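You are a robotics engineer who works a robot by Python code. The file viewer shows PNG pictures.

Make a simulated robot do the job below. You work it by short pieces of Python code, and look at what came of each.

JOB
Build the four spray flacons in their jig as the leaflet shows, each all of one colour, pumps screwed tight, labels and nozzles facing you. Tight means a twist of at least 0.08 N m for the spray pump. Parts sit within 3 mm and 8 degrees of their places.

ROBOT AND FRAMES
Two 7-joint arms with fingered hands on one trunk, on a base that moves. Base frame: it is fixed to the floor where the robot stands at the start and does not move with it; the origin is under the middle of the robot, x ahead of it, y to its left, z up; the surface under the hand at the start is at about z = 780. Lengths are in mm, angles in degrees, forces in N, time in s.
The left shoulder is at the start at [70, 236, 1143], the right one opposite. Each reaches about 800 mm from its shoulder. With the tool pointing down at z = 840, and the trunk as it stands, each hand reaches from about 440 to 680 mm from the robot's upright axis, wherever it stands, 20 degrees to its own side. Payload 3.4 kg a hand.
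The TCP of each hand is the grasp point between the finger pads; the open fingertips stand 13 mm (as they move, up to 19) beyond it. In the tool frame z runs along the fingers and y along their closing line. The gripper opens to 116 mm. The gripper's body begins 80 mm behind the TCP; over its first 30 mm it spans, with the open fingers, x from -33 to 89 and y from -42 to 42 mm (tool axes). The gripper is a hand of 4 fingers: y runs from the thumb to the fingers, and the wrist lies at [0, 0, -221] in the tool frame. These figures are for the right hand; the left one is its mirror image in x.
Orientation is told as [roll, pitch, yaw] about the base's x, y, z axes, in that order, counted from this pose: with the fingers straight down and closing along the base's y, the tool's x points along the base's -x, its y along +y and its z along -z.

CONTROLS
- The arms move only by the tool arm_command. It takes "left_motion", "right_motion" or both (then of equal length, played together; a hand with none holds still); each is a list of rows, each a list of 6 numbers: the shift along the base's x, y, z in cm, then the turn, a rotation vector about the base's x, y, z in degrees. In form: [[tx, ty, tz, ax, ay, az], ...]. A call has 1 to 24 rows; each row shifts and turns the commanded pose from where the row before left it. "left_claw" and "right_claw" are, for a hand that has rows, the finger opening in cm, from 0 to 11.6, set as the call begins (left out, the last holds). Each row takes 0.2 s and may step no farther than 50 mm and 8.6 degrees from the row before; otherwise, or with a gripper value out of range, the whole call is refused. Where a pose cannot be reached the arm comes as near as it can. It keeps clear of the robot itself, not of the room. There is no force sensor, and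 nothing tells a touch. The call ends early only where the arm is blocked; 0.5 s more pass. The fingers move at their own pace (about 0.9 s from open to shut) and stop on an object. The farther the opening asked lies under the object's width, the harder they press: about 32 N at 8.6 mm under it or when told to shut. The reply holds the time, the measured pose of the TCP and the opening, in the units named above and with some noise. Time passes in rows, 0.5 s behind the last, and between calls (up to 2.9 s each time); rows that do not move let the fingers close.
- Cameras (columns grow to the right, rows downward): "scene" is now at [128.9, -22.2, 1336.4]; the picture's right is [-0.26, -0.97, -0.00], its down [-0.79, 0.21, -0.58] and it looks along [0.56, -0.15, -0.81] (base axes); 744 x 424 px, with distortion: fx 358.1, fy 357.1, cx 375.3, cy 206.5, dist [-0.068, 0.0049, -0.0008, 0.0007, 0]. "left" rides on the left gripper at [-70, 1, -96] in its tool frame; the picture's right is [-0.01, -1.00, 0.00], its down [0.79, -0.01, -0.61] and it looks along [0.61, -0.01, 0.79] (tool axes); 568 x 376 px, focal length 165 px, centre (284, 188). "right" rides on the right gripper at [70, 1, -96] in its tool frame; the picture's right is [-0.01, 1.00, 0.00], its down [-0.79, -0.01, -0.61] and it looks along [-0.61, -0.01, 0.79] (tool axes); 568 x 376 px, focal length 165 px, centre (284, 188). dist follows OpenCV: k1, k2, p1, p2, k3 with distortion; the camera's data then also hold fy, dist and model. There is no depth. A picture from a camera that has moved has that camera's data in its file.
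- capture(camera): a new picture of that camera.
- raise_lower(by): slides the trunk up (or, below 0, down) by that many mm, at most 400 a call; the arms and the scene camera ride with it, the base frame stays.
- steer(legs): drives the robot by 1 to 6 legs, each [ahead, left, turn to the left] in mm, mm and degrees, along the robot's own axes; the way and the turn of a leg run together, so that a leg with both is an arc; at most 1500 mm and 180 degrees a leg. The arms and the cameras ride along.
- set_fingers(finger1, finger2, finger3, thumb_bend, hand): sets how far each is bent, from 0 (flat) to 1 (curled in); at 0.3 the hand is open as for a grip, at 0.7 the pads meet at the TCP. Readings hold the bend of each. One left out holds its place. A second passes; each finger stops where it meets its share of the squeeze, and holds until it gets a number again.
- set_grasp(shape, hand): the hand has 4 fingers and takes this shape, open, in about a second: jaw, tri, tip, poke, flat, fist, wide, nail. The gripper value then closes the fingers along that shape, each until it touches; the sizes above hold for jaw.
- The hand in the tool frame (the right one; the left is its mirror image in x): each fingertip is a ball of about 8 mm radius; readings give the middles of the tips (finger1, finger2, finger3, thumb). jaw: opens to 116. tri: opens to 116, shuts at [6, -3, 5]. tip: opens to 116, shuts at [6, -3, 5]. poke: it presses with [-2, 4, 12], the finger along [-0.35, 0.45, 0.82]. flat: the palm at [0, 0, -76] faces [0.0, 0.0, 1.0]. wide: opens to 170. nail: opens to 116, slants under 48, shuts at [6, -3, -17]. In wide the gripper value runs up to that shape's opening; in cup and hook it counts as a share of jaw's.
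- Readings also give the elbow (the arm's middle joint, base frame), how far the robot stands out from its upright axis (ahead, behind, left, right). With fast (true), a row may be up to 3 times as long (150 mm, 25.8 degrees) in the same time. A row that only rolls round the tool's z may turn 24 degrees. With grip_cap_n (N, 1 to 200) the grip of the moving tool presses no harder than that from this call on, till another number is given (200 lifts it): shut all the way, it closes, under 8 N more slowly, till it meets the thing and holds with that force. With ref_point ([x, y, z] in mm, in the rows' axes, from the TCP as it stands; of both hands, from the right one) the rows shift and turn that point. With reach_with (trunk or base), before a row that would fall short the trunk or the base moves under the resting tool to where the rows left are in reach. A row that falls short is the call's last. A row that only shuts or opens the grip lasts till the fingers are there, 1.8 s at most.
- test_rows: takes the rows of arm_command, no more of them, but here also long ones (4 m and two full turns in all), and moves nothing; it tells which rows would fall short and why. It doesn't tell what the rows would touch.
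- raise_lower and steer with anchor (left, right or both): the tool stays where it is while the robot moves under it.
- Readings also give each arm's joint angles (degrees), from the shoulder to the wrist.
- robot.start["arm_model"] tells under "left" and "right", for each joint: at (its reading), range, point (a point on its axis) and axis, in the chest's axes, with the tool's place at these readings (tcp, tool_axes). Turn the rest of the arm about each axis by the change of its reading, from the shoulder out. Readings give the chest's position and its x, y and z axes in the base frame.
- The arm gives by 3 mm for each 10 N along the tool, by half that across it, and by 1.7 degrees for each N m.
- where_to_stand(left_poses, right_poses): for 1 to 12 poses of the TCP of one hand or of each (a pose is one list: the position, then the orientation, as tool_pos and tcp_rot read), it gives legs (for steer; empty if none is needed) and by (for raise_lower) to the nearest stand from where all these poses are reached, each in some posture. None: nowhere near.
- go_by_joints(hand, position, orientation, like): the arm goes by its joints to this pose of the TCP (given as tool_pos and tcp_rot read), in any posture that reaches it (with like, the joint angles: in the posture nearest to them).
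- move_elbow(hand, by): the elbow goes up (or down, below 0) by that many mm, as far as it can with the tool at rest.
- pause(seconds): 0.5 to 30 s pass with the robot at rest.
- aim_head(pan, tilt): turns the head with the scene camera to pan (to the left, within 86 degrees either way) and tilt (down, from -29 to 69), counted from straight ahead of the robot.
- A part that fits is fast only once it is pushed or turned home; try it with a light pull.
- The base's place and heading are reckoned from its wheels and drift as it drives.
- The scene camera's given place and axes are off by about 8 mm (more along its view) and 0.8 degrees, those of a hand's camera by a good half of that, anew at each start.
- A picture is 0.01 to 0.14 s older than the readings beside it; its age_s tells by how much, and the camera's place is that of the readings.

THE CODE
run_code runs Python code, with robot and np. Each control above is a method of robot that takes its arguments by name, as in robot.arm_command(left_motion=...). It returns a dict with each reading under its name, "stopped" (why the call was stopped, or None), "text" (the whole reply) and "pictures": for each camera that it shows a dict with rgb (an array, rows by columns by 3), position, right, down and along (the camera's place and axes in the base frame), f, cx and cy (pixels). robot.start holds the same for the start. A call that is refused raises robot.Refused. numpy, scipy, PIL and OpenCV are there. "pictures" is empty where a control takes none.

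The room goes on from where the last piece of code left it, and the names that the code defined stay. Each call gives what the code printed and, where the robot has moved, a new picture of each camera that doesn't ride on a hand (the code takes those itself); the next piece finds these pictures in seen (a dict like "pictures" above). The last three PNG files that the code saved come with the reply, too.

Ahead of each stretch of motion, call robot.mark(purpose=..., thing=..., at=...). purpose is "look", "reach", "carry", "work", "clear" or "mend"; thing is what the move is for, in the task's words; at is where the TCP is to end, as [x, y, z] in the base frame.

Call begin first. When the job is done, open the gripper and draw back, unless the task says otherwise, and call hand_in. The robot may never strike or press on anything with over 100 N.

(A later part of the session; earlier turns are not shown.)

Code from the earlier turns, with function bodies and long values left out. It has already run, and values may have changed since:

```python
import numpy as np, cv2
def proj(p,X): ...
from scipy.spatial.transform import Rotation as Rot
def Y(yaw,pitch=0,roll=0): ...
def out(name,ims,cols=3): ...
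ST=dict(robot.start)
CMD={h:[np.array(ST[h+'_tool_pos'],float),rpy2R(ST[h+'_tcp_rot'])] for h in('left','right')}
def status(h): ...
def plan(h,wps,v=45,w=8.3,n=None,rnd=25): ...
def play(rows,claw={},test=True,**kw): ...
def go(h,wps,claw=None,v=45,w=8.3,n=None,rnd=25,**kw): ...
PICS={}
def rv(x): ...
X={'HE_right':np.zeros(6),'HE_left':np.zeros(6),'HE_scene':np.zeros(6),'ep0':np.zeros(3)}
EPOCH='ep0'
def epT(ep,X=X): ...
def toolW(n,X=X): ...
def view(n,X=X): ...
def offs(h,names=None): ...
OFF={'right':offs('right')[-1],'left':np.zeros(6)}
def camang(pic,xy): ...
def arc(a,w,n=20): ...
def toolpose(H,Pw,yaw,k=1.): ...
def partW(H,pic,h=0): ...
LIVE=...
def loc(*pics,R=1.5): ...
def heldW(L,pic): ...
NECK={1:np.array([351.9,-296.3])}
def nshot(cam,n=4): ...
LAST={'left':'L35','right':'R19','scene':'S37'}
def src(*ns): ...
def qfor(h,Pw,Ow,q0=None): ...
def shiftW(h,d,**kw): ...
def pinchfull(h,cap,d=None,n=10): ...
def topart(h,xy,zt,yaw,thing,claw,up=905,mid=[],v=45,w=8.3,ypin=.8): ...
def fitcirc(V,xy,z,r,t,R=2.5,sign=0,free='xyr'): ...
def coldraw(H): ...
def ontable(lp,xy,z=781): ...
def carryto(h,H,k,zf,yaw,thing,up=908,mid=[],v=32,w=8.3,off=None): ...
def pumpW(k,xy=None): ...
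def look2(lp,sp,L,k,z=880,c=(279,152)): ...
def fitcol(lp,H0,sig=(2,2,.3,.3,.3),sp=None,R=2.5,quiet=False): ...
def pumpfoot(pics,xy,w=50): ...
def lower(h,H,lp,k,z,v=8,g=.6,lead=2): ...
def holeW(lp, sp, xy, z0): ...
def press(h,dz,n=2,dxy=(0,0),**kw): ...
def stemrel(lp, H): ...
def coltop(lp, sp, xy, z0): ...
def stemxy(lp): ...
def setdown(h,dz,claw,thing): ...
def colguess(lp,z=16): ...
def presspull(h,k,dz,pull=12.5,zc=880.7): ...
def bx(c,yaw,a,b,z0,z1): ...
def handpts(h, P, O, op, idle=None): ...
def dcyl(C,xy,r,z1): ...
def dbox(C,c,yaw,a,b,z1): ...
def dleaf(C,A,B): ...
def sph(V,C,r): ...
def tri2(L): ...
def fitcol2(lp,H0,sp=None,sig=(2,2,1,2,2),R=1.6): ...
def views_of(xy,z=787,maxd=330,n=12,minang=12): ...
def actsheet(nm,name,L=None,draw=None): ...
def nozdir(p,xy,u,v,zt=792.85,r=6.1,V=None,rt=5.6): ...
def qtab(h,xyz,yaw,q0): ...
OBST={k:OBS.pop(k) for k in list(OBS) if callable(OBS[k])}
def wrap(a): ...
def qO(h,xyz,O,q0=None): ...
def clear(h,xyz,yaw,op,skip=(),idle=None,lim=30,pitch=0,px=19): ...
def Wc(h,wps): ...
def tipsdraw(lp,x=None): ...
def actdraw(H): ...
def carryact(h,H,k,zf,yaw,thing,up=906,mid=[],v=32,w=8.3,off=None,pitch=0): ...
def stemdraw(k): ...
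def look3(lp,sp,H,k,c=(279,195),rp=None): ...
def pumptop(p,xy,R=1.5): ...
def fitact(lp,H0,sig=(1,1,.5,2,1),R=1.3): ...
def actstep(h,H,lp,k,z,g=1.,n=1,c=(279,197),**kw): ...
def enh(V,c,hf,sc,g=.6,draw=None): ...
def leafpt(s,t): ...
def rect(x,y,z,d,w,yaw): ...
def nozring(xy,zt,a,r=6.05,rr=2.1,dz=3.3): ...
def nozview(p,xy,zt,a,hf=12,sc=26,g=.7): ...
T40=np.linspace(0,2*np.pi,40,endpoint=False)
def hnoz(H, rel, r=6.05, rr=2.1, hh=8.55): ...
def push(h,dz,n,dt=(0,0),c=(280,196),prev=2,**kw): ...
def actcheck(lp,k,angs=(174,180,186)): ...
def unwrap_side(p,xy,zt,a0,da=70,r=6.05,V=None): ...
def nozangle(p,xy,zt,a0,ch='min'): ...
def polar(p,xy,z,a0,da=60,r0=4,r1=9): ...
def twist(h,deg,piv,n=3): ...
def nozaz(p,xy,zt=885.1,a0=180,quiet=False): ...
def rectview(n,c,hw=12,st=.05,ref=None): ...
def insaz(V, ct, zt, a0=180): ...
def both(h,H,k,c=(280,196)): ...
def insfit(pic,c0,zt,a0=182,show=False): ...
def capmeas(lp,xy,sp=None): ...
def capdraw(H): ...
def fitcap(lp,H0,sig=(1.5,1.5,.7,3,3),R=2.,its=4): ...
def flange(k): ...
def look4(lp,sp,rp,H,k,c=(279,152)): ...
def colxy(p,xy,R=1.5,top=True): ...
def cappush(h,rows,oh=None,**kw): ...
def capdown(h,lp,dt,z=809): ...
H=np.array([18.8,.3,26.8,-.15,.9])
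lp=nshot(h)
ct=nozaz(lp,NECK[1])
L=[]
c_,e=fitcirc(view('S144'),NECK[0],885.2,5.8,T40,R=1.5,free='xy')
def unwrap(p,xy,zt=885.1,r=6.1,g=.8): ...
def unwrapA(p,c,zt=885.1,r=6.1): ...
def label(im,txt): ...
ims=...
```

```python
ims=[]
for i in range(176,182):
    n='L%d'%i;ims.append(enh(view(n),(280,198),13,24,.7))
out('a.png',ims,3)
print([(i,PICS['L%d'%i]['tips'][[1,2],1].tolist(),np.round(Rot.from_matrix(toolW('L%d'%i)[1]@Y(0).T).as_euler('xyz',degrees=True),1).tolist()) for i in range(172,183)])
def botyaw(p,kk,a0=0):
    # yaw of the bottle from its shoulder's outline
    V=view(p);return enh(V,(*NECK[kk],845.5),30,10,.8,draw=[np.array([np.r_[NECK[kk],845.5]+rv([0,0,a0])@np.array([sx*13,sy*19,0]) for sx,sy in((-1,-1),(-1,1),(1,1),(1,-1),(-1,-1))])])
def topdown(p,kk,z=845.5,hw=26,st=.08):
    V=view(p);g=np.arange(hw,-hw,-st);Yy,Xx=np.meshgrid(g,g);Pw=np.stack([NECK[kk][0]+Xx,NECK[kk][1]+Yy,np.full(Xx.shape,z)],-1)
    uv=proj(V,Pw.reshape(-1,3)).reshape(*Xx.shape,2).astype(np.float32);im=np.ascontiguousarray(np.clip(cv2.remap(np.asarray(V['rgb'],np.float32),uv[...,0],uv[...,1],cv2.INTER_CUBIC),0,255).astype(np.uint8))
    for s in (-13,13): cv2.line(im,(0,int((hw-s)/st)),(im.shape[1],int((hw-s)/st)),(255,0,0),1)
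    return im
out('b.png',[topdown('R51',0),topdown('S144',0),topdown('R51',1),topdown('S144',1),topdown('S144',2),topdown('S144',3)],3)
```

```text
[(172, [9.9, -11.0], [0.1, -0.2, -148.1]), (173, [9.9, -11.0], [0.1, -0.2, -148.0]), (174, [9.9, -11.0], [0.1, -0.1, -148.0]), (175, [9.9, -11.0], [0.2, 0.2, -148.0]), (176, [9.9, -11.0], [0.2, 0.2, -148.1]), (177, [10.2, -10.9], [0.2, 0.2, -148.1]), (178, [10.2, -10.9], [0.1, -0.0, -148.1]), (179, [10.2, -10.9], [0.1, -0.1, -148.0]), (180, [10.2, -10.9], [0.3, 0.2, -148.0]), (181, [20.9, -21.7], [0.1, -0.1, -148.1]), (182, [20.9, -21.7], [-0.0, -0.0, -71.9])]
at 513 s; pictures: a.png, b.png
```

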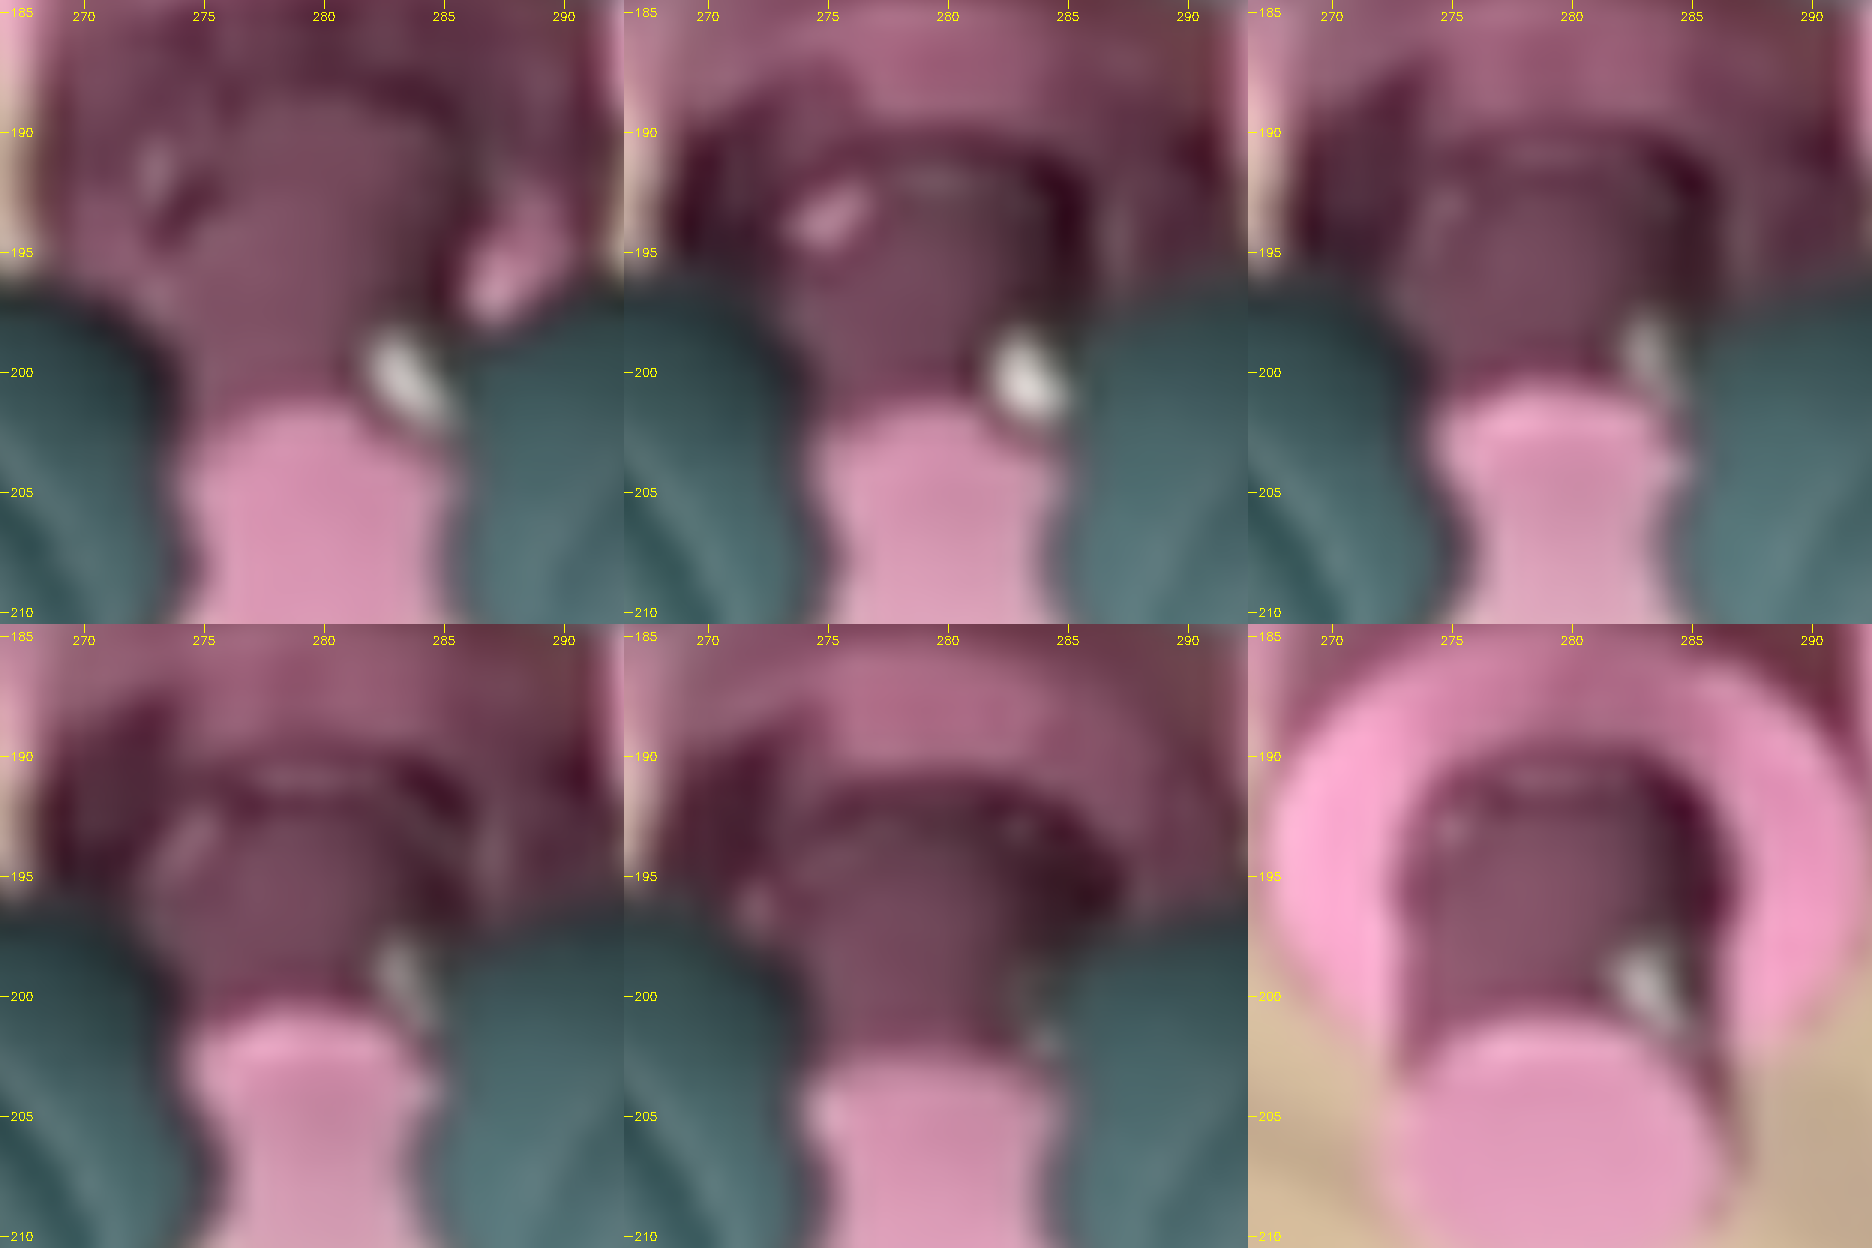

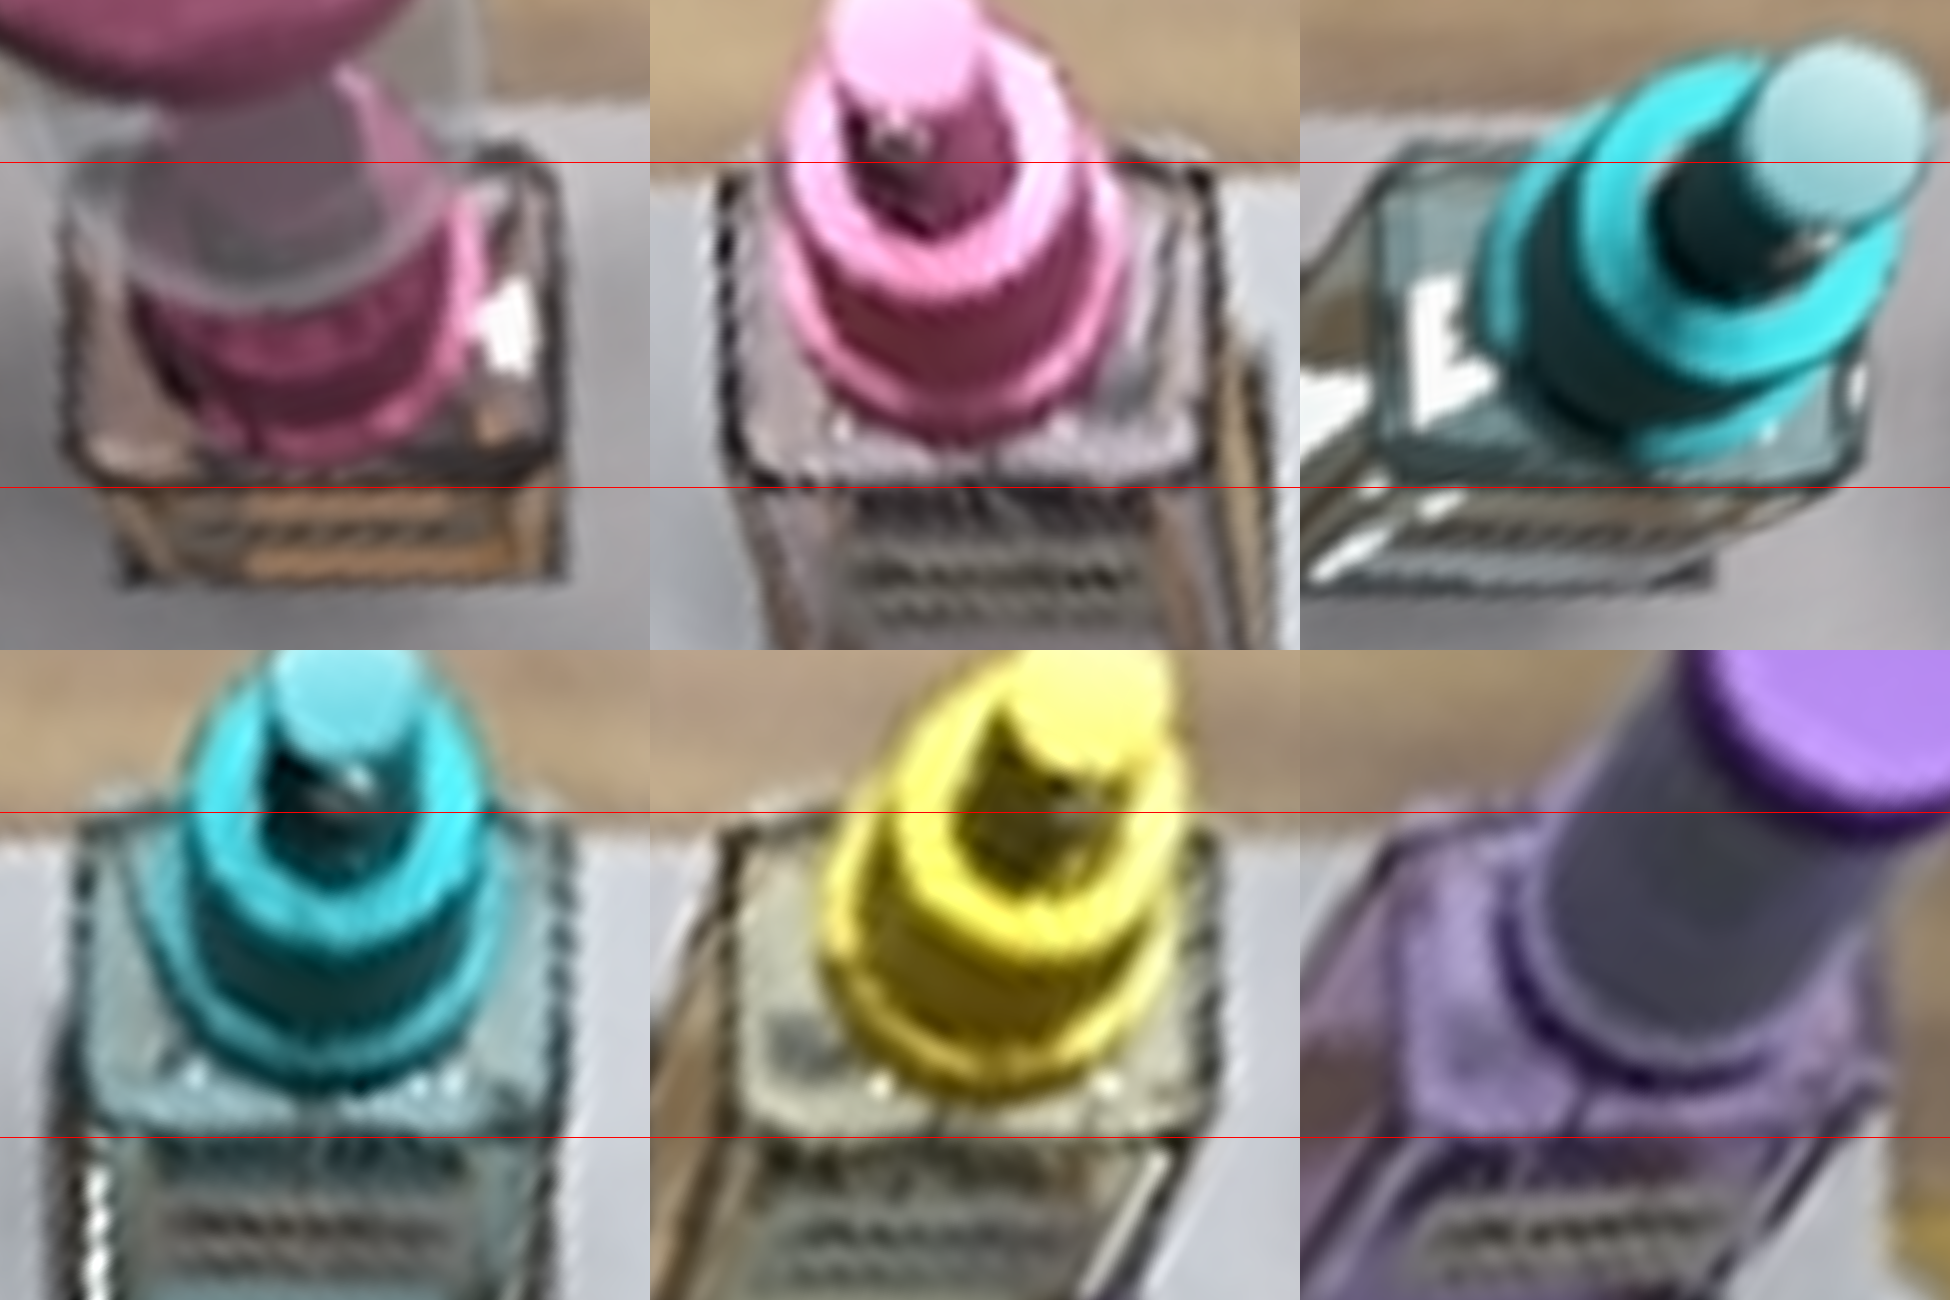

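```python
HR=H.copy()
h='left';k=2
lp=nshot(h);loc(lp);c,cb=capmeas(lp,X['capYel']);T=ontable(lp,c,804.5)
robot.mark(purpose='reach',thing='yellow cap',at=[487,292,810])
lp=capdown(h,lp,(T[0]+19.0,T[1]-.6),z=810);c,cb=capmeas(lp,X['capYel'])
```

```text
L233 d [-0.44 -0.82 -0.55 -0.    0.   -0.01] med 0.23 ['capYel']
top [495.41 275.28 816.55  13.36] 0.1 [-18.72   1.19  25.58  -0.27  -0.22]
foot [495.33 275.71 781.    13.2 ] 0.11 [-18.31   1.3   25.58  -0.27  -0.22]
left pos [486.  292.9 809.4] rot [ -0.2  -0.2 -64.8] w 37.8 | meas-cmd [ 0.04  0.63 -0.5 ] [-0.27, 0.1, 0.43] 
   q [  73.    99.7  -83.8   84.7  -86.    79.8 -155.2] elbow [ 183.9  262.  1083.6] chest [   4.9 -214.  1077.3] t 514.3
L234 d [-0.78  0.06 -0.18 -0.01 -0.   -0.01] med 0.29 ['capYel']
[[-0.37  0.26 -0.51 -0.33  0.09  0.37]] [487.68 292.66 809.39] [[-19.1, 27.0, 5.2], [18.8, 26.0, 3.8], [18.6, -26.4, 4.0], [-18.1, -26.7, 4.8]]
top [495.58 275.21 816.55  13.38] 0.1 [-19.13  -0.16   4.97  -0.26  -0.22]
foot [495.29 275.72 781.    13.2 ] 0.39 [-18.54  -0.21   4.97  -0.26  -0.22]
at 514 s; pictures: scene, a.png
```

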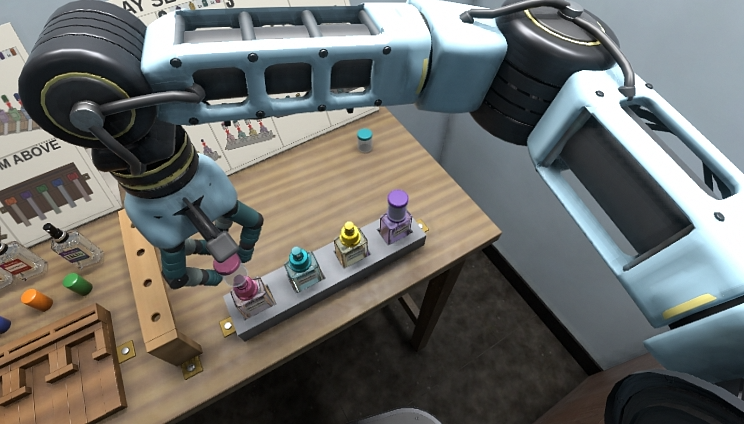

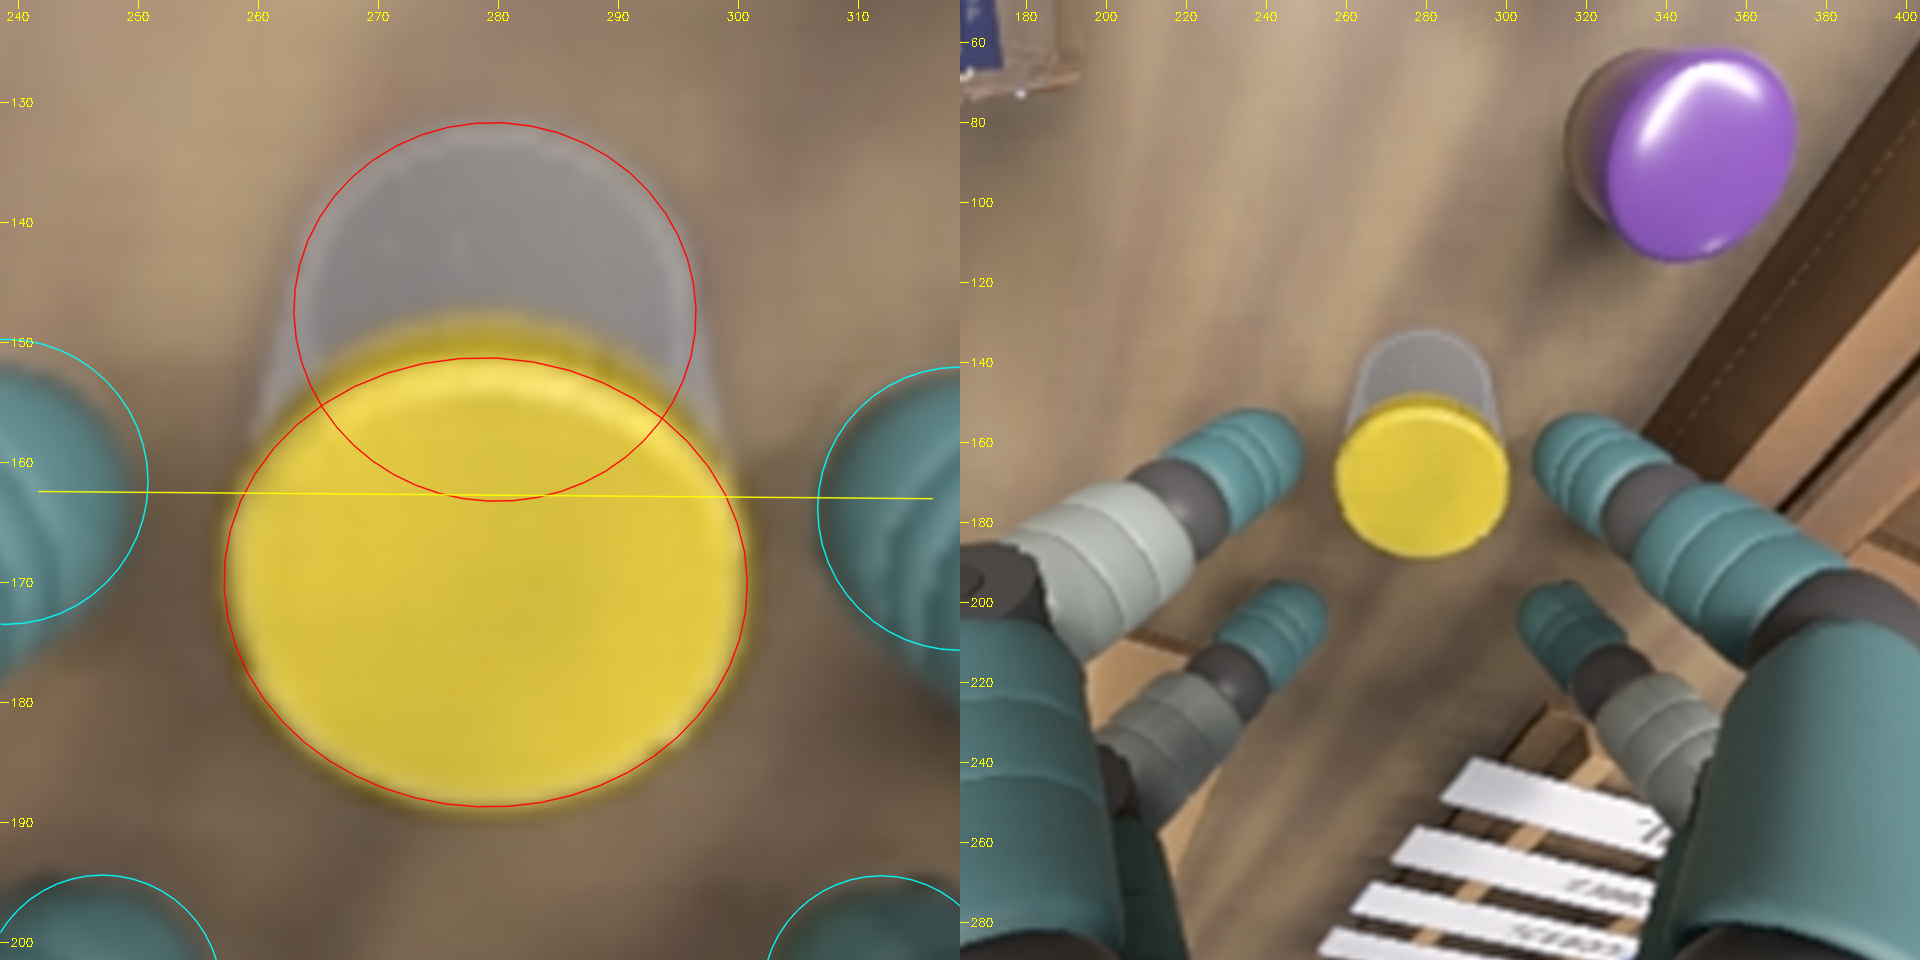

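```python
H0=ontable(lp,c,781);print(H0)
LIVE.remove('capYel');OBST.pop('capYel',None)
pinchfull(h,18,None,n=11)
robot.mark(purpose='carry',thing='yellow cap',at=[333,-369,918])
shiftW(h,[0,0,45],v=16)
lp=nshot(h);H=fitcap(lp,H0+[0,1,-1,0,1],R=2.6)
out('a.png',[enh(view(lp),(279,160),40,12,.8,draw=heldW(capdraw(H),lp)),enh(view(lp),(279,160),40,12,.8)])
```

```text
[-19.02  -0.07  28.47  -0.26  -0.22]
left pos [485.9 292.7 809.4] rot [ -0.3  -0.2 -64.8] w 14.0 | meas-cmd [-0.06  0.43 -0.5 ] [-0.31, 0.19, 0.43] 
   q [  73.    99.7  -83.8   84.7  -85.9   79.8 -155.2] elbow [ 183.9  262.  1083.6] chest [   4.9 -213.9 1077.3] t 517.3
   tips [[-18.9, 19.2, 3.8], [18.2, 5.9, 4.4], [18.5, -3.5, 3.8], [-17.4, -17.0, 3.9]]
left pos [485.9 291.9 855.3] rot [ -0.2  -0.3 -64.8] w 14.0 | meas-cmd [-0.06 -0.37  0.4 ] [-0.36, 0.05, 0.43] 
   q [  75.   100.8  -77.6   85.6  -86.8   87.8 -154.9] elbow [ 180.8  264.3 1087.9] chest [   4.9 -213.9 1077.3] t 518.7
held [-18.74   0.95  27.27  -0.76   0.39] +- [0.17 0.18 0.32 0.28 0.39] med 0.16
  pinch [-19.05   1.11   4.  ]
at 519 s; pictures: scene, a.png
```

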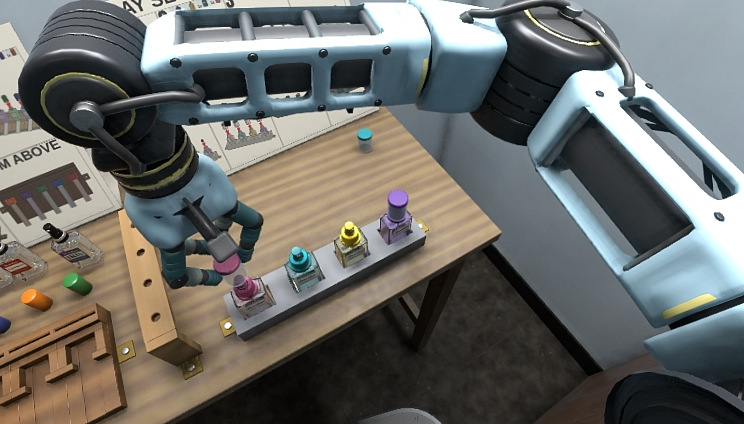

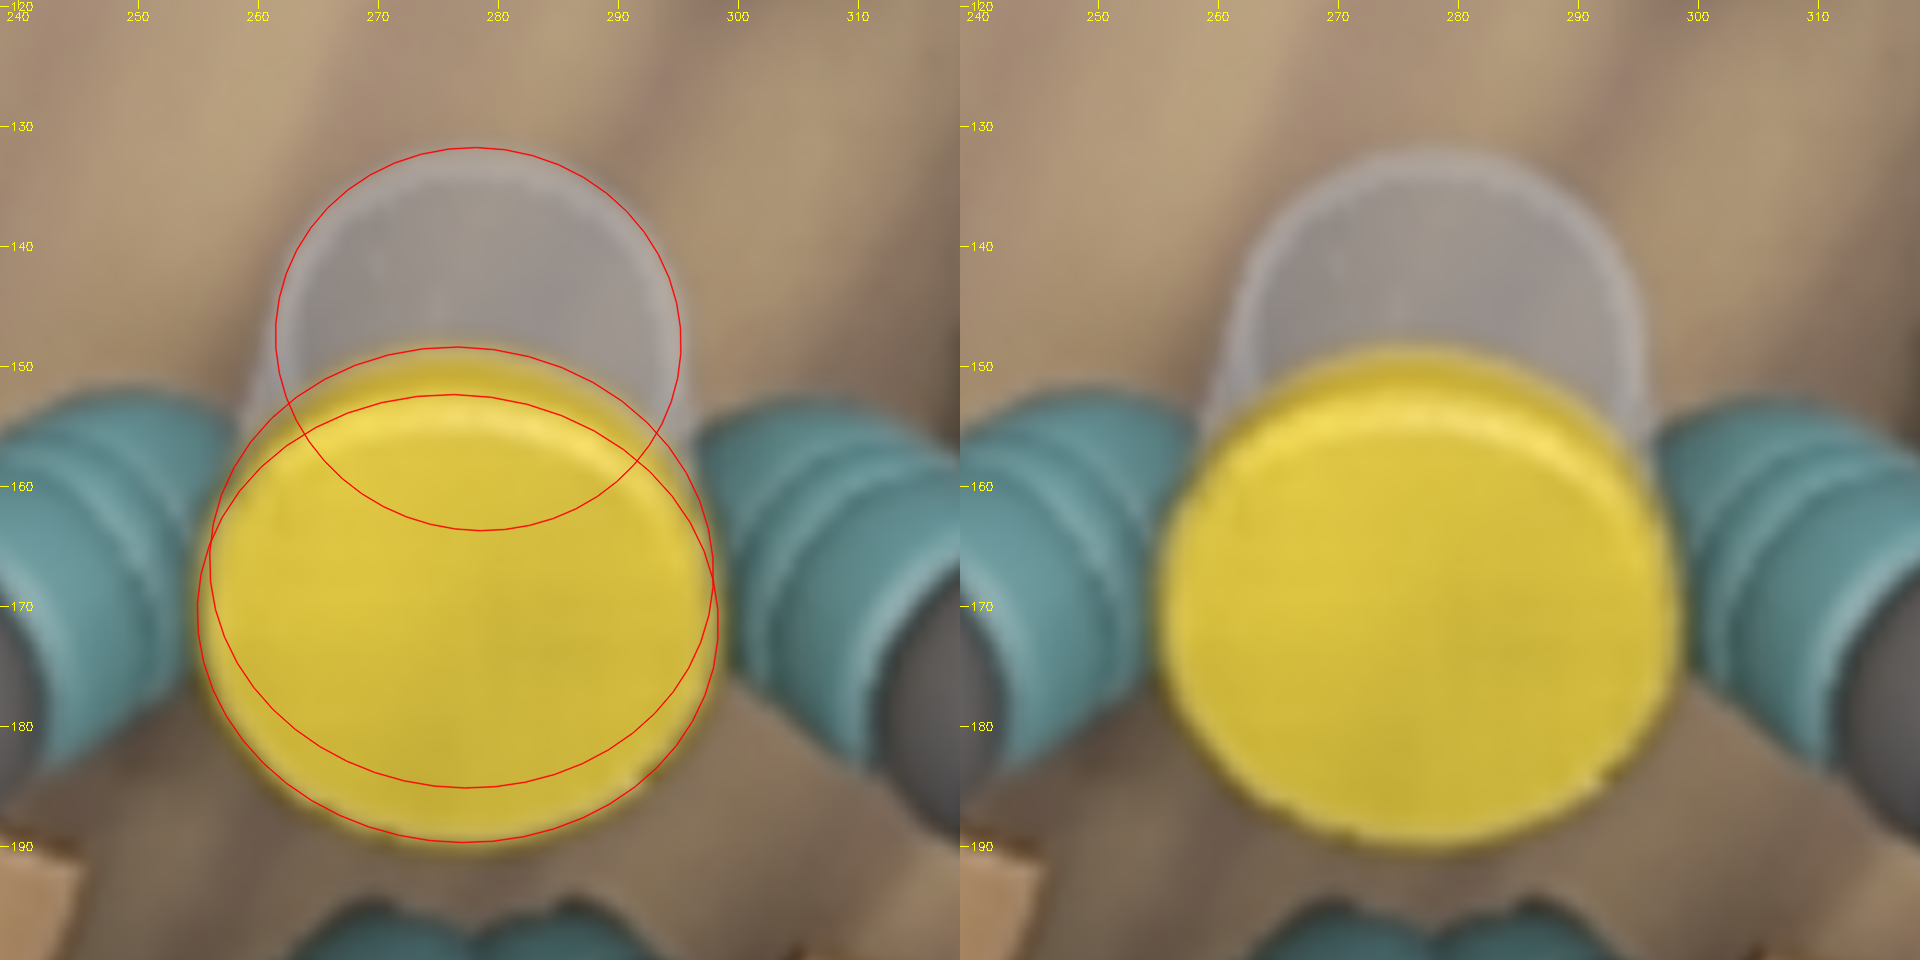

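```python
H=np.array([-18.9,.95,27.3,-.4,.4]);HL=H.copy()
OFF['left']=np.array([.2,-.3,.3,.2,.2,.55]);NECK[2]=np.array([352.1,-368.6])
P0=toolW(LAST['left'])[0];P,O=toolpose(H,[*NECK[2],877],-165);PR=toolW(LAST['right'])[0]
wl=Wc('left',[([P0[0]-12,P0[1]-20,929],None),([P[0],P[1],929],O),([P[0],P[1],919],None)])
wr=Wc('right',[([PR[0]+10,PR[1]-10,932],None),([425,-560,932],Y(20))])
rl=plan('left',wl,40,rnd=16);n=len(rl);rr=plan('right',wr,32,rnd=10);print(n,len(rr));rr=rr+[[0.]*6]*(n-len(rr))
print(robot.test_rows(left_motion=rl,right_motion=rr)['text'])
t,R=epT(EPOCH);tr={}
for hh,rows in (('left',rl),('right',rr)):
    P_,O_=CMD[hh][0].copy(),CMD[hh][1].copy();tr[hh]=[];q=np.array(ST[hh+'_joint angles'])
    for r in rows:
        P_=P_+np.array(r[:3])*10;O_=rv(r[3:])@O_;tr[hh].append(R@P_+t);c_=clear(hh,R@P_+t,R@O_,26,px=0,lim=25);q=qfor(hh,R@P_+t,R@O_,q)[0]
        if hh=='left' or c_: print(hh,(R@P_+t).round(),c_,q.round())
print(np.linalg.norm(np.array(tr['left'])-np.array(tr['right']),axis=1).round())
print(clear('left',[*NECK[2],882],-165,38,skip=('b2',)))
```

```text
20 13
every row is in reach
left fingertips at the last pose, as now bent (base frame): [[357.0, -385.0, 915.0], [390.0, -363.0, 915.0], [388.0, -353.0, 915.0], [348.0, -350.0, 915.0]]
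right fingertips at the last pose, as now bent (base frame): [[401.0, -549.0, 928.0], [442.0, -550.0, 928.0], [445.0, -559.0, 928.0], [415.0, -583.0, 928.0]]
left [484. 286. 877.] {} [  76.  101.  -75.   88.  -87.   91. -153.]
left [478. 276. 913.] {} [  78.  102.  -71.   91.  -88.   98. -151.]
left [471. 246. 929.] {} [  80.  102.  -69.   97.  -86.  101. -149.]
left [465. 208. 929.] {} [  80.  102.  -69.  104.  -85.  100. -148.]
left [459. 170. 929.] {} [  80.  102.  -69.  111.  -84.  100. -146.]
left [452. 132. 929.] {} [  81.   99.  -68.  116.  -83.  101. -145.]
left [446.  94. 929.] {} [  81.   96.  -68.  121.  -82.  101. -143.]
left [440.  56. 929.] {} [  81.   92.  -67.  124.  -82.  101. -141.]
left [433.  18. 929.] {} [  82.   86.  -67.  127.  -81.  102. -139.]
left [427. -20. 929.] {} [  82.   79.  -67.  128.  -81.  103. -137.]
left [421. -57. 929.] {} [  83.   72.  -68.  129.  -82.  103. -135.]
left [414. -95. 929.] {} [  84.   64.  -69.  128.  -82.  104. -134.]
left [ 408. -133.  929.] {} [  85.   56.  -70.  126.  -83.  104. -134.]
left [ 402. -171.  929.] {} [  85.   47.  -71.  123.  -84.  104. -135.]
left [ 395. -209.  929.] {'b0': 25} [  86.   39.  -73.  119.  -85.  104. -136.]
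left [ 389. -247.  929.] {'b0': 22} [  87.   31.  -74.  114.  -86.  104. -139.]
left [ 383. -285.  929.] {'b1': 23} [  88.   23.  -75.  108.  -87.  103. -143.]
left [ 377. -323.  929.] {'b1': 22, 'b2': 24} [  89.   15.  -76.  101.  -88.  103. -148.]
left [ 372. -351.  928.] {'b2': 22} [  89.   10.  -77.   96.  -89.  102. -153.]
left [ 370. -362.  919.] {'b2': 13} [  89.    8.  -78.   94.  -90.  101. -154.]
right [ 378. -231.  930.] {'b0': 23} [ 94.   4. -81.  94. -85.  98. 151.]
[531. 545. 542. 532. 522. 513. 503. 494. 485. 477. 468. 453. 427. 389. 352. 315. 278. 242. 215. 205.]
{'b1': 13, 'b3': 13}
at 519 s; pictures: scene
```

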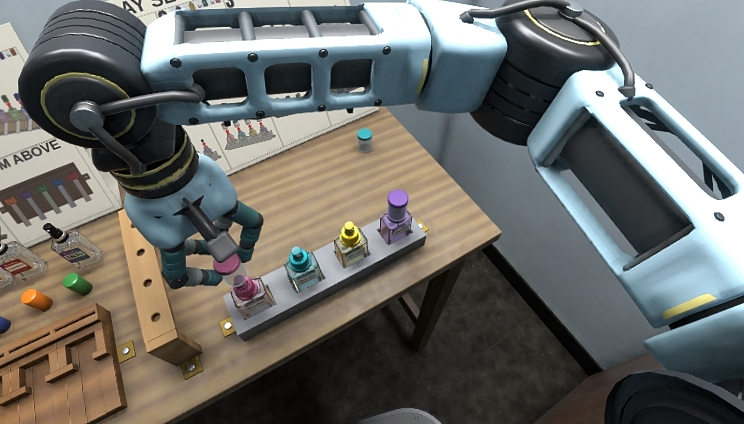

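```python
robot.mark(purpose='carry',thing='yellow cap',at=[float(a) for a in P])
play({'left':rl,'right':rr},{});status('left');status('right')
lp=nshot(h);sp=nshot('scene');rp=nshot('right');loc(lp,sp,rp);print(offs(h,[lp]),partW(H,lp));H1=fitcap(lp,H);print(fitcap(rp,HR))
xl=colxy(lp,NECK[k]);xr=colxy(rp,NECK[k]);f=partW(H,lp)
fr,e=fitcirc(view(rp),f[:2],f[2],13.2,arc(camang(rp,f),100,40),R=1.5,free='xy');print(xl,xr,f,fr,e)
look4(lp,sp,rp,H,k)
```

```text
left pos [ 370.2 -362.2  918.9] rot [   0.6   -0.6 -164.8] w 14.5 | meas-cmd [-0.25  0.63  0.2 ] [-0.04, 0.34, 0.53] 
   q [  90.8   10.   -80.4   96.3  -88.    98.8 -153.3] elbow [ 397.2  -60.6 1090.1] chest [   3.8 -218.3 1080.5] t 524.2
right pos [ 425.7 -561.5  930.6] rot [-0.1  0.3 20.2] w 14.6 | meas-cmd [-0.26 -1.54 -1.1 ] [-0.2, 0.1, -0.07] 
   q [ 89.3  47.8 -76.4  95.3 -89.4 103.3 102.4] elbow [ 156.8 -691.9 1085.1] chest [   3.8 -218.3 1080.5] t 524.2
L236 d [ 0.48  0.   -0.49 -0.02 -0.03 -0.  ] med 0.14 ['jigtop']
S146 d [-0.03 -0.09  0.23 -0.04 -0.02  0.02] med 0.11 ['jigtop', 'capTeal']
R52 d [-0.04 -0.04 -0.49 -0.11 -0.02 -0.04] med 0.06 ['jigtop']
[[ 0.2   0.8   0.42 -0.06  0.34  0.57]] [ 352.04 -367.63  892.03]
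held [-19.44   1.18  26.8    0.24   0.59] +- [0.18 0.2  0.32 0.29 0.41] med 0.25
  pinch [-19.34   1.42   4.  ]
held [17.91  1.64 27.11  0.97 -2.08] +- [0.2  0.2  0.32 0.32 0.41] med 0.18
  pinch [18.3   0.8   4.02]
[17.91  1.64 27.11  0.97 -2.08]
[ 352.04 -368.18] [ 352.01 -367.39] [ 352.04 -367.63  892.03] [ 351.97 -366.3   892.03   13.2 ] 0.35
at 524 s; pictures: scene, a.png
```

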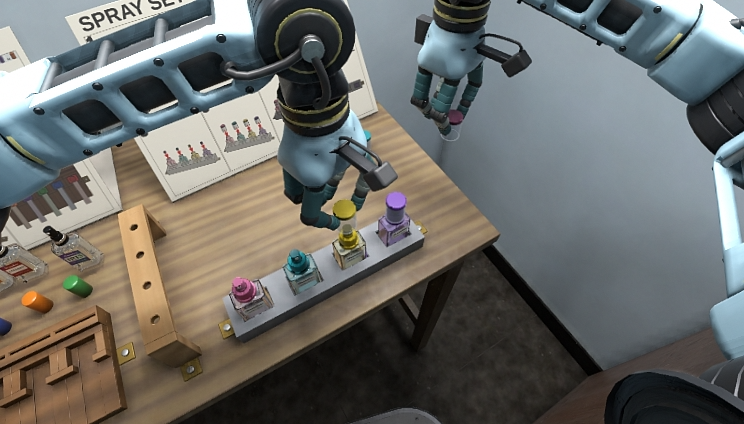

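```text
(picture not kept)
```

```python
H=(H+2*H1)/3;f=partW(H,lp);print(f)
def caplower(h,H,lp,xl,oh=None,z=872.6,c=(279,152)):
    f=partW(H,lp);t,R=epT(EPOCH);dd=R.T@np.r_[(xl-f[:2])*.8,0];C0=CMD[h][0].copy()
    go(h,[(C0+dd+[0,0,-4],None),(C0+dd+[0,0,z-f[2]],None)],v=8,rnd=1)
    lp=nshot(h);sp=nshot('scene');rp=nshot(oh) if oh else None;loc(*[p for p in (lp,sp,rp) if p]);print(offs(h,[lp]))
    xl=colxy(lp,NECK[k],top=False);H1=fitcap(lp,H);f=partW(H,lp);print('hand: collar',xl,'foot',f,partW(H1,lp))
    for p in (sp,rp):
        if p:
            fr,e=fitcirc(view(p),f[:2],f[2],13.2,arc(camang(p,f),90,40),R=1.5,free='xy');print(p,'collar',colxy(p,NECK[k],top=False),'foot',fr,e)
    look4(lp,sp,rp,H,k,c);return lp,sp,rp
lp,sp,rp=caplower(h,H,lp,xl,'right')
```

```text
[ 351.73 -367.87  892.36]
left pos [ 369.5 -361.5  899.7] rot [   0.6   -0.6 -164.8] w 14.5 | meas-cmd [-1.2   1.57  0.76] [-0.04, 0.34, 0.53] 
   q [  89.1   10.4  -82.1   97.   -89.8   97.  -153.3] elbow [ 402.5  -55.8 1078.6] chest [   3.7 -218.3 1080.5] t 525.6
L237 d [ 1.05 -0.01 -0.02 -0.   -0.05  0.02] med 0.14 ['jigtop']
S147 d [-0.02 -0.12  0.22 -0.03 -0.02 -0.  ] med 0.10 ['jigtop', 'capTeal']
R53 d [ 0.08 -0.07 -0.44 -0.07 -0.02 -0.01] med 0.07 ['jigtop']
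[[-0.48  1.16  0.18 -0.05  0.29  0.54]]
held [-19.12   1.11  27.01  -0.03   0.72] +- [0.16 0.18 0.31 0.29 0.39] med 0.16
  pinch [-19.13   1.39   4.  ]
hand: collar [ 352.76 -368.21] foot [ 351.32 -367.73  872.35] [ 351.46 -367.7   872.31]
S147 collar [ 351.38 -368.38] foot [ 351.32 -367.89  872.35   13.2 ] 0.23
R53 collar [ 351.92 -367.43] foot [ 352.18 -368.74  872.35   13.2 ] 0.15
at 526 s; pictures: scene, a.png
```

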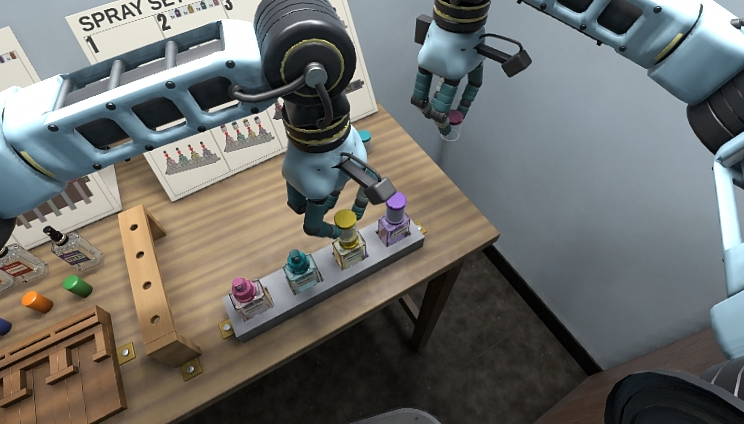

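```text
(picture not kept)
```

```python
robot.mark(purpose='work',thing='yellow cap',at=[370,-362,883])
lp,sp,rp=cappush(h,[[.4,-.6,-.6],[0,0,-2],[0,0,-2.5],[0,0,-2.2]],'right')
```

```text
left pos [ 371.8 -362.4  892. ] rot [   0.6   -0.6 -164.8] w 14.3 | meas-cmd [0.7  1.27 0.36] [-0.04, 0.34, 0.53] 
   q [  88.5   10.4  -82.7   96.8  -90.5   96.3 -153.5] elbow [ 403.5  -57.3 1076.3] chest [   3.7 -218.3 1080.5] t 527.0
L238 d [-0.33  0.2  -0.32  0.01  0.01  0.01] med 0.11 ['jigtop']
S148 d [-0.04 -0.1   0.29 -0.03 -0.02  0.  ] med 0.10 ['jigtop', 'capTeal']
R54 d [ 0.06 -0.17 -0.32 -0.03 -0.02 -0.01] med 0.10 ['jigtop']
offs [[ 0.28  1.41  0.53 -0.04  0.35  0.57]]
held [-19.99   1.09  27.     1.87   0.64] +- [0.2  0.18 0.31 0.33 0.39] med 0.26
  pinch [-19.24   1.34   4.01]
collar [ 353.08 -368.08] foot [ 351.75 -368.28  865.39] foot(H) [ 352.46 -368.1   865.41] TCP [ 370.98 -361.7   892.16] [[-18.9, 19.2, 3.8], [-19.6, -16.4, 3.8]]
at 527 s; pictures: scene, a.png
```

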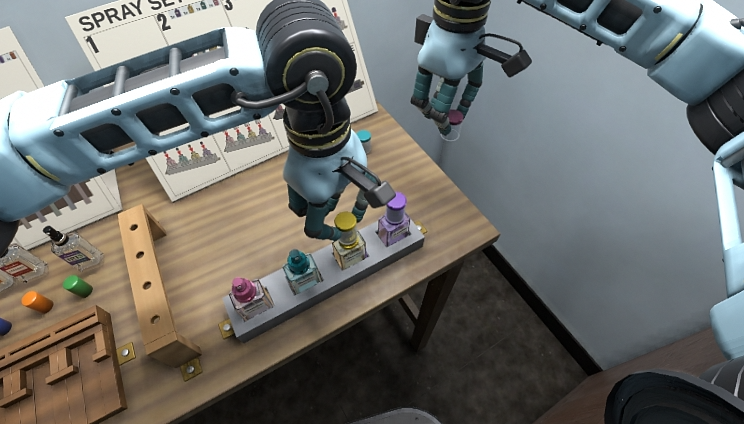

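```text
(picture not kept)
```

```python
lp,sp,rp=cappush(h,[[-.2,0,-2.5],[0,0,-3],[0,0,-3],[0,0,-2.5],[0,0,-2],[0,0,-2],[0,0,-1.5]],'right',grip_cap_n=26)
r0,s0=rp,sp
out('a.png',[enh(view(rp),(*NECK[k],858),26,12,.6,draw=flange(k)[:2]),enh(view(sp),(*NECK[k],865),26,12,.7,draw=flange(k)[:2]),enh(view(lp),(279,152),39,8,.7)])
```

```text
left pos [ 370.9 -361.6  882. ] rot [   0.9   -1.  -164.8] w 15.6 | meas-cmd [-0.    2.07  6.86] [-0.44, 0.65, 0.54] 
   q [  87.4   10.7  -83.5   96.9  -91.4   95.  -153.8] elbow [ 401.2  -54.8 1073.8] chest [   3.1 -219.4 1080.2] t 529.0
L239 d [-0.19  0.05 -0.11  0.    0.01  0.03] med 0.10 ['jigtop']
S149 d [-0.   -0.11  0.16 -0.02 -0.02  0.  ] med 0.10 ['jigtop', 'capTeal']
R55 d [-0.07 -0.65 -0.03 -0.    0.01 -0.02] med 0.11 ['jigtop']
offs [[-0.6   0.9   6.62 -0.46  0.72  0.6 ]]
held [-19.04   1.34  25.32  -0.29   0.12] +- [0.18 0.21 0.35 0.32 0.43] med 0.29
  pinch [-19.14   1.38   4.  ]
collar [ 353.02 -368.3 ] foot [ 351.5  -368.95  856.82] foot(H) [ 351.2  -368.81  855.17] TCP [ 369.89 -362.2   881.75] [[-19.1, 18.3, 4.0], [-18.9, -16.4, 2.6]]
at 529 s; pictures: scene, a.png
```

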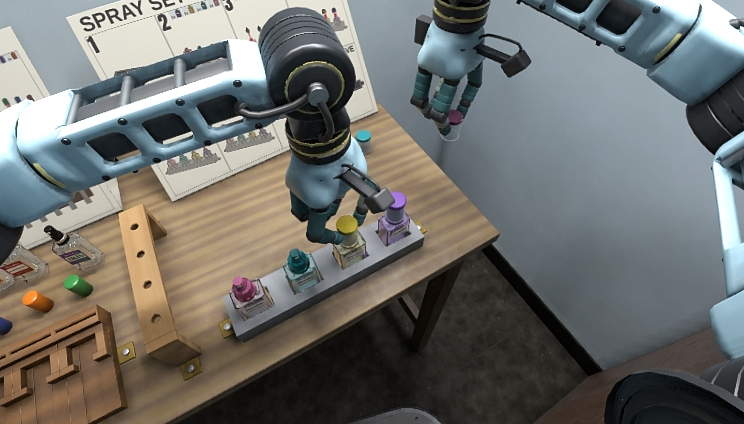

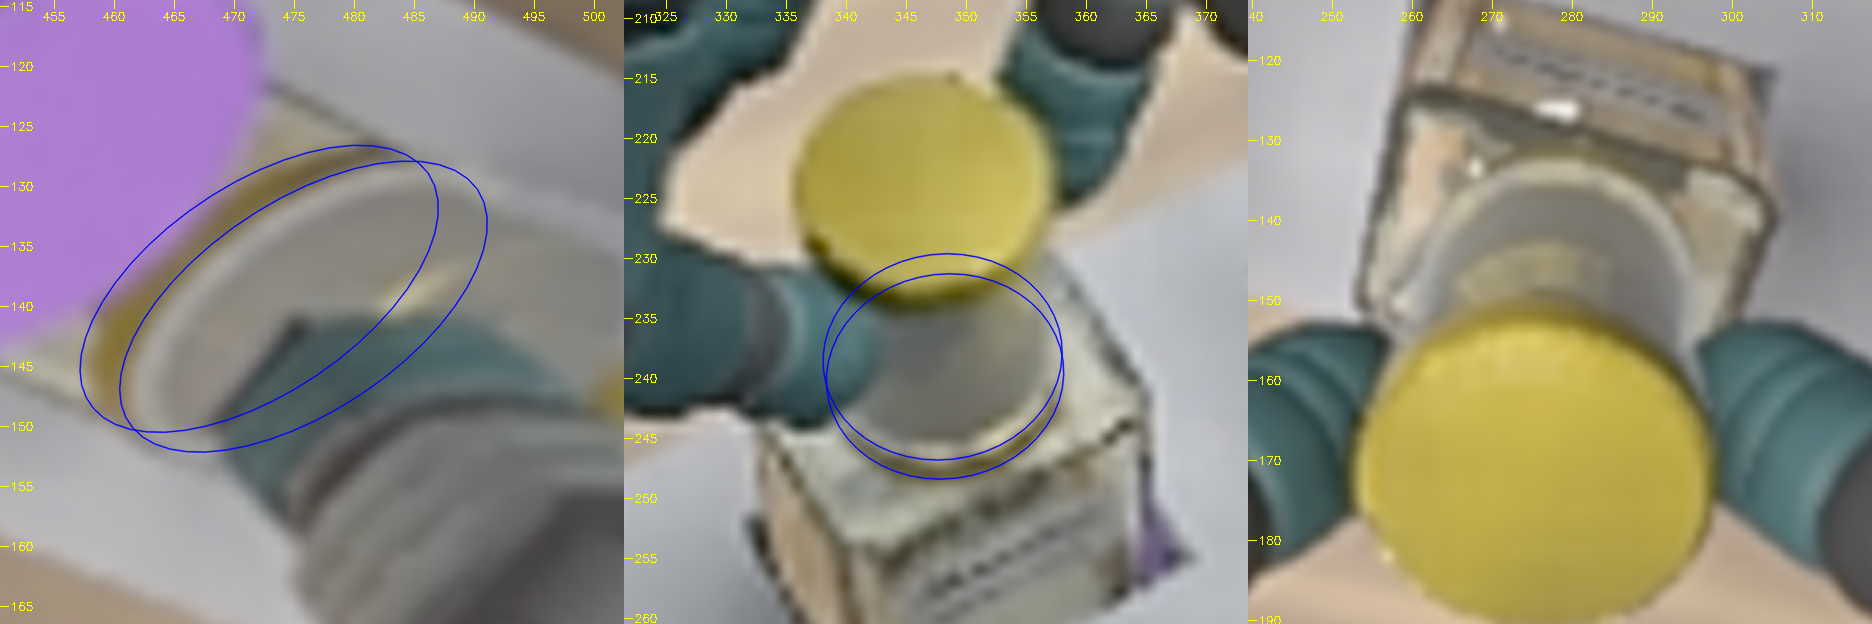

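```python
lp,sp,rp=cappush(h,[[0,0,2.9]]*4,'right')
out('a.png',[enh(view(rp),(*NECK[k],858),26,12,.6,draw=flange(k)[:2]),enh(view(sp),(*NECK[k],865),26,12,.7,draw=flange(k)[:2]),enh(view(lp),(279,152),39,8,.7)])
```

```text
left pos [ 370.1 -363.4  887.5] rot [   0.6   -0.5 -164.8] w 15.0 | meas-cmd [-0.8   0.27  0.76] [-0.02, 0.25, 0.53] 
   q [  88.2   10.3  -83.2   97.1  -90.9   95.9 -153.2] elbow [ 401.4  -56.3 1072. ] chest [   5.  -217.9 1080.4] t 530.4
L240 d [-0.29 -0.13 -0.29 -0.02  0.01  0.01] med 0.10 ['jigtop']
S150 d [-0.08 -0.06  0.31 -0.03 -0.02  0.01] med 0.10 ['jigtop', 'capTeal']
R56 d [ 0.85 -0.1  -0.21 -0.02 -0.07 -0.06] med 0.10 ['jigtop']
offs [[-1.01  0.72  0.58 -0.03  0.29  0.56]]
held [-19.19   1.03  26.55  -0.5    0.33] +- [0.17 0.19 0.33 0.3  0.41] med 0.26
  pinch [-19.39   1.16   4.  ]
collar [ 351.68 -369.04] foot [ 351.04 -368.68  860.96] foot(H) [ 350.99 -368.77  860.55] TCP [ 369.48 -362.38  887.32] [[-19.1, 18.3, 4.0], [-18.7, -17.2, 3.7]]
at 530 s; pictures: scene, a.png
```

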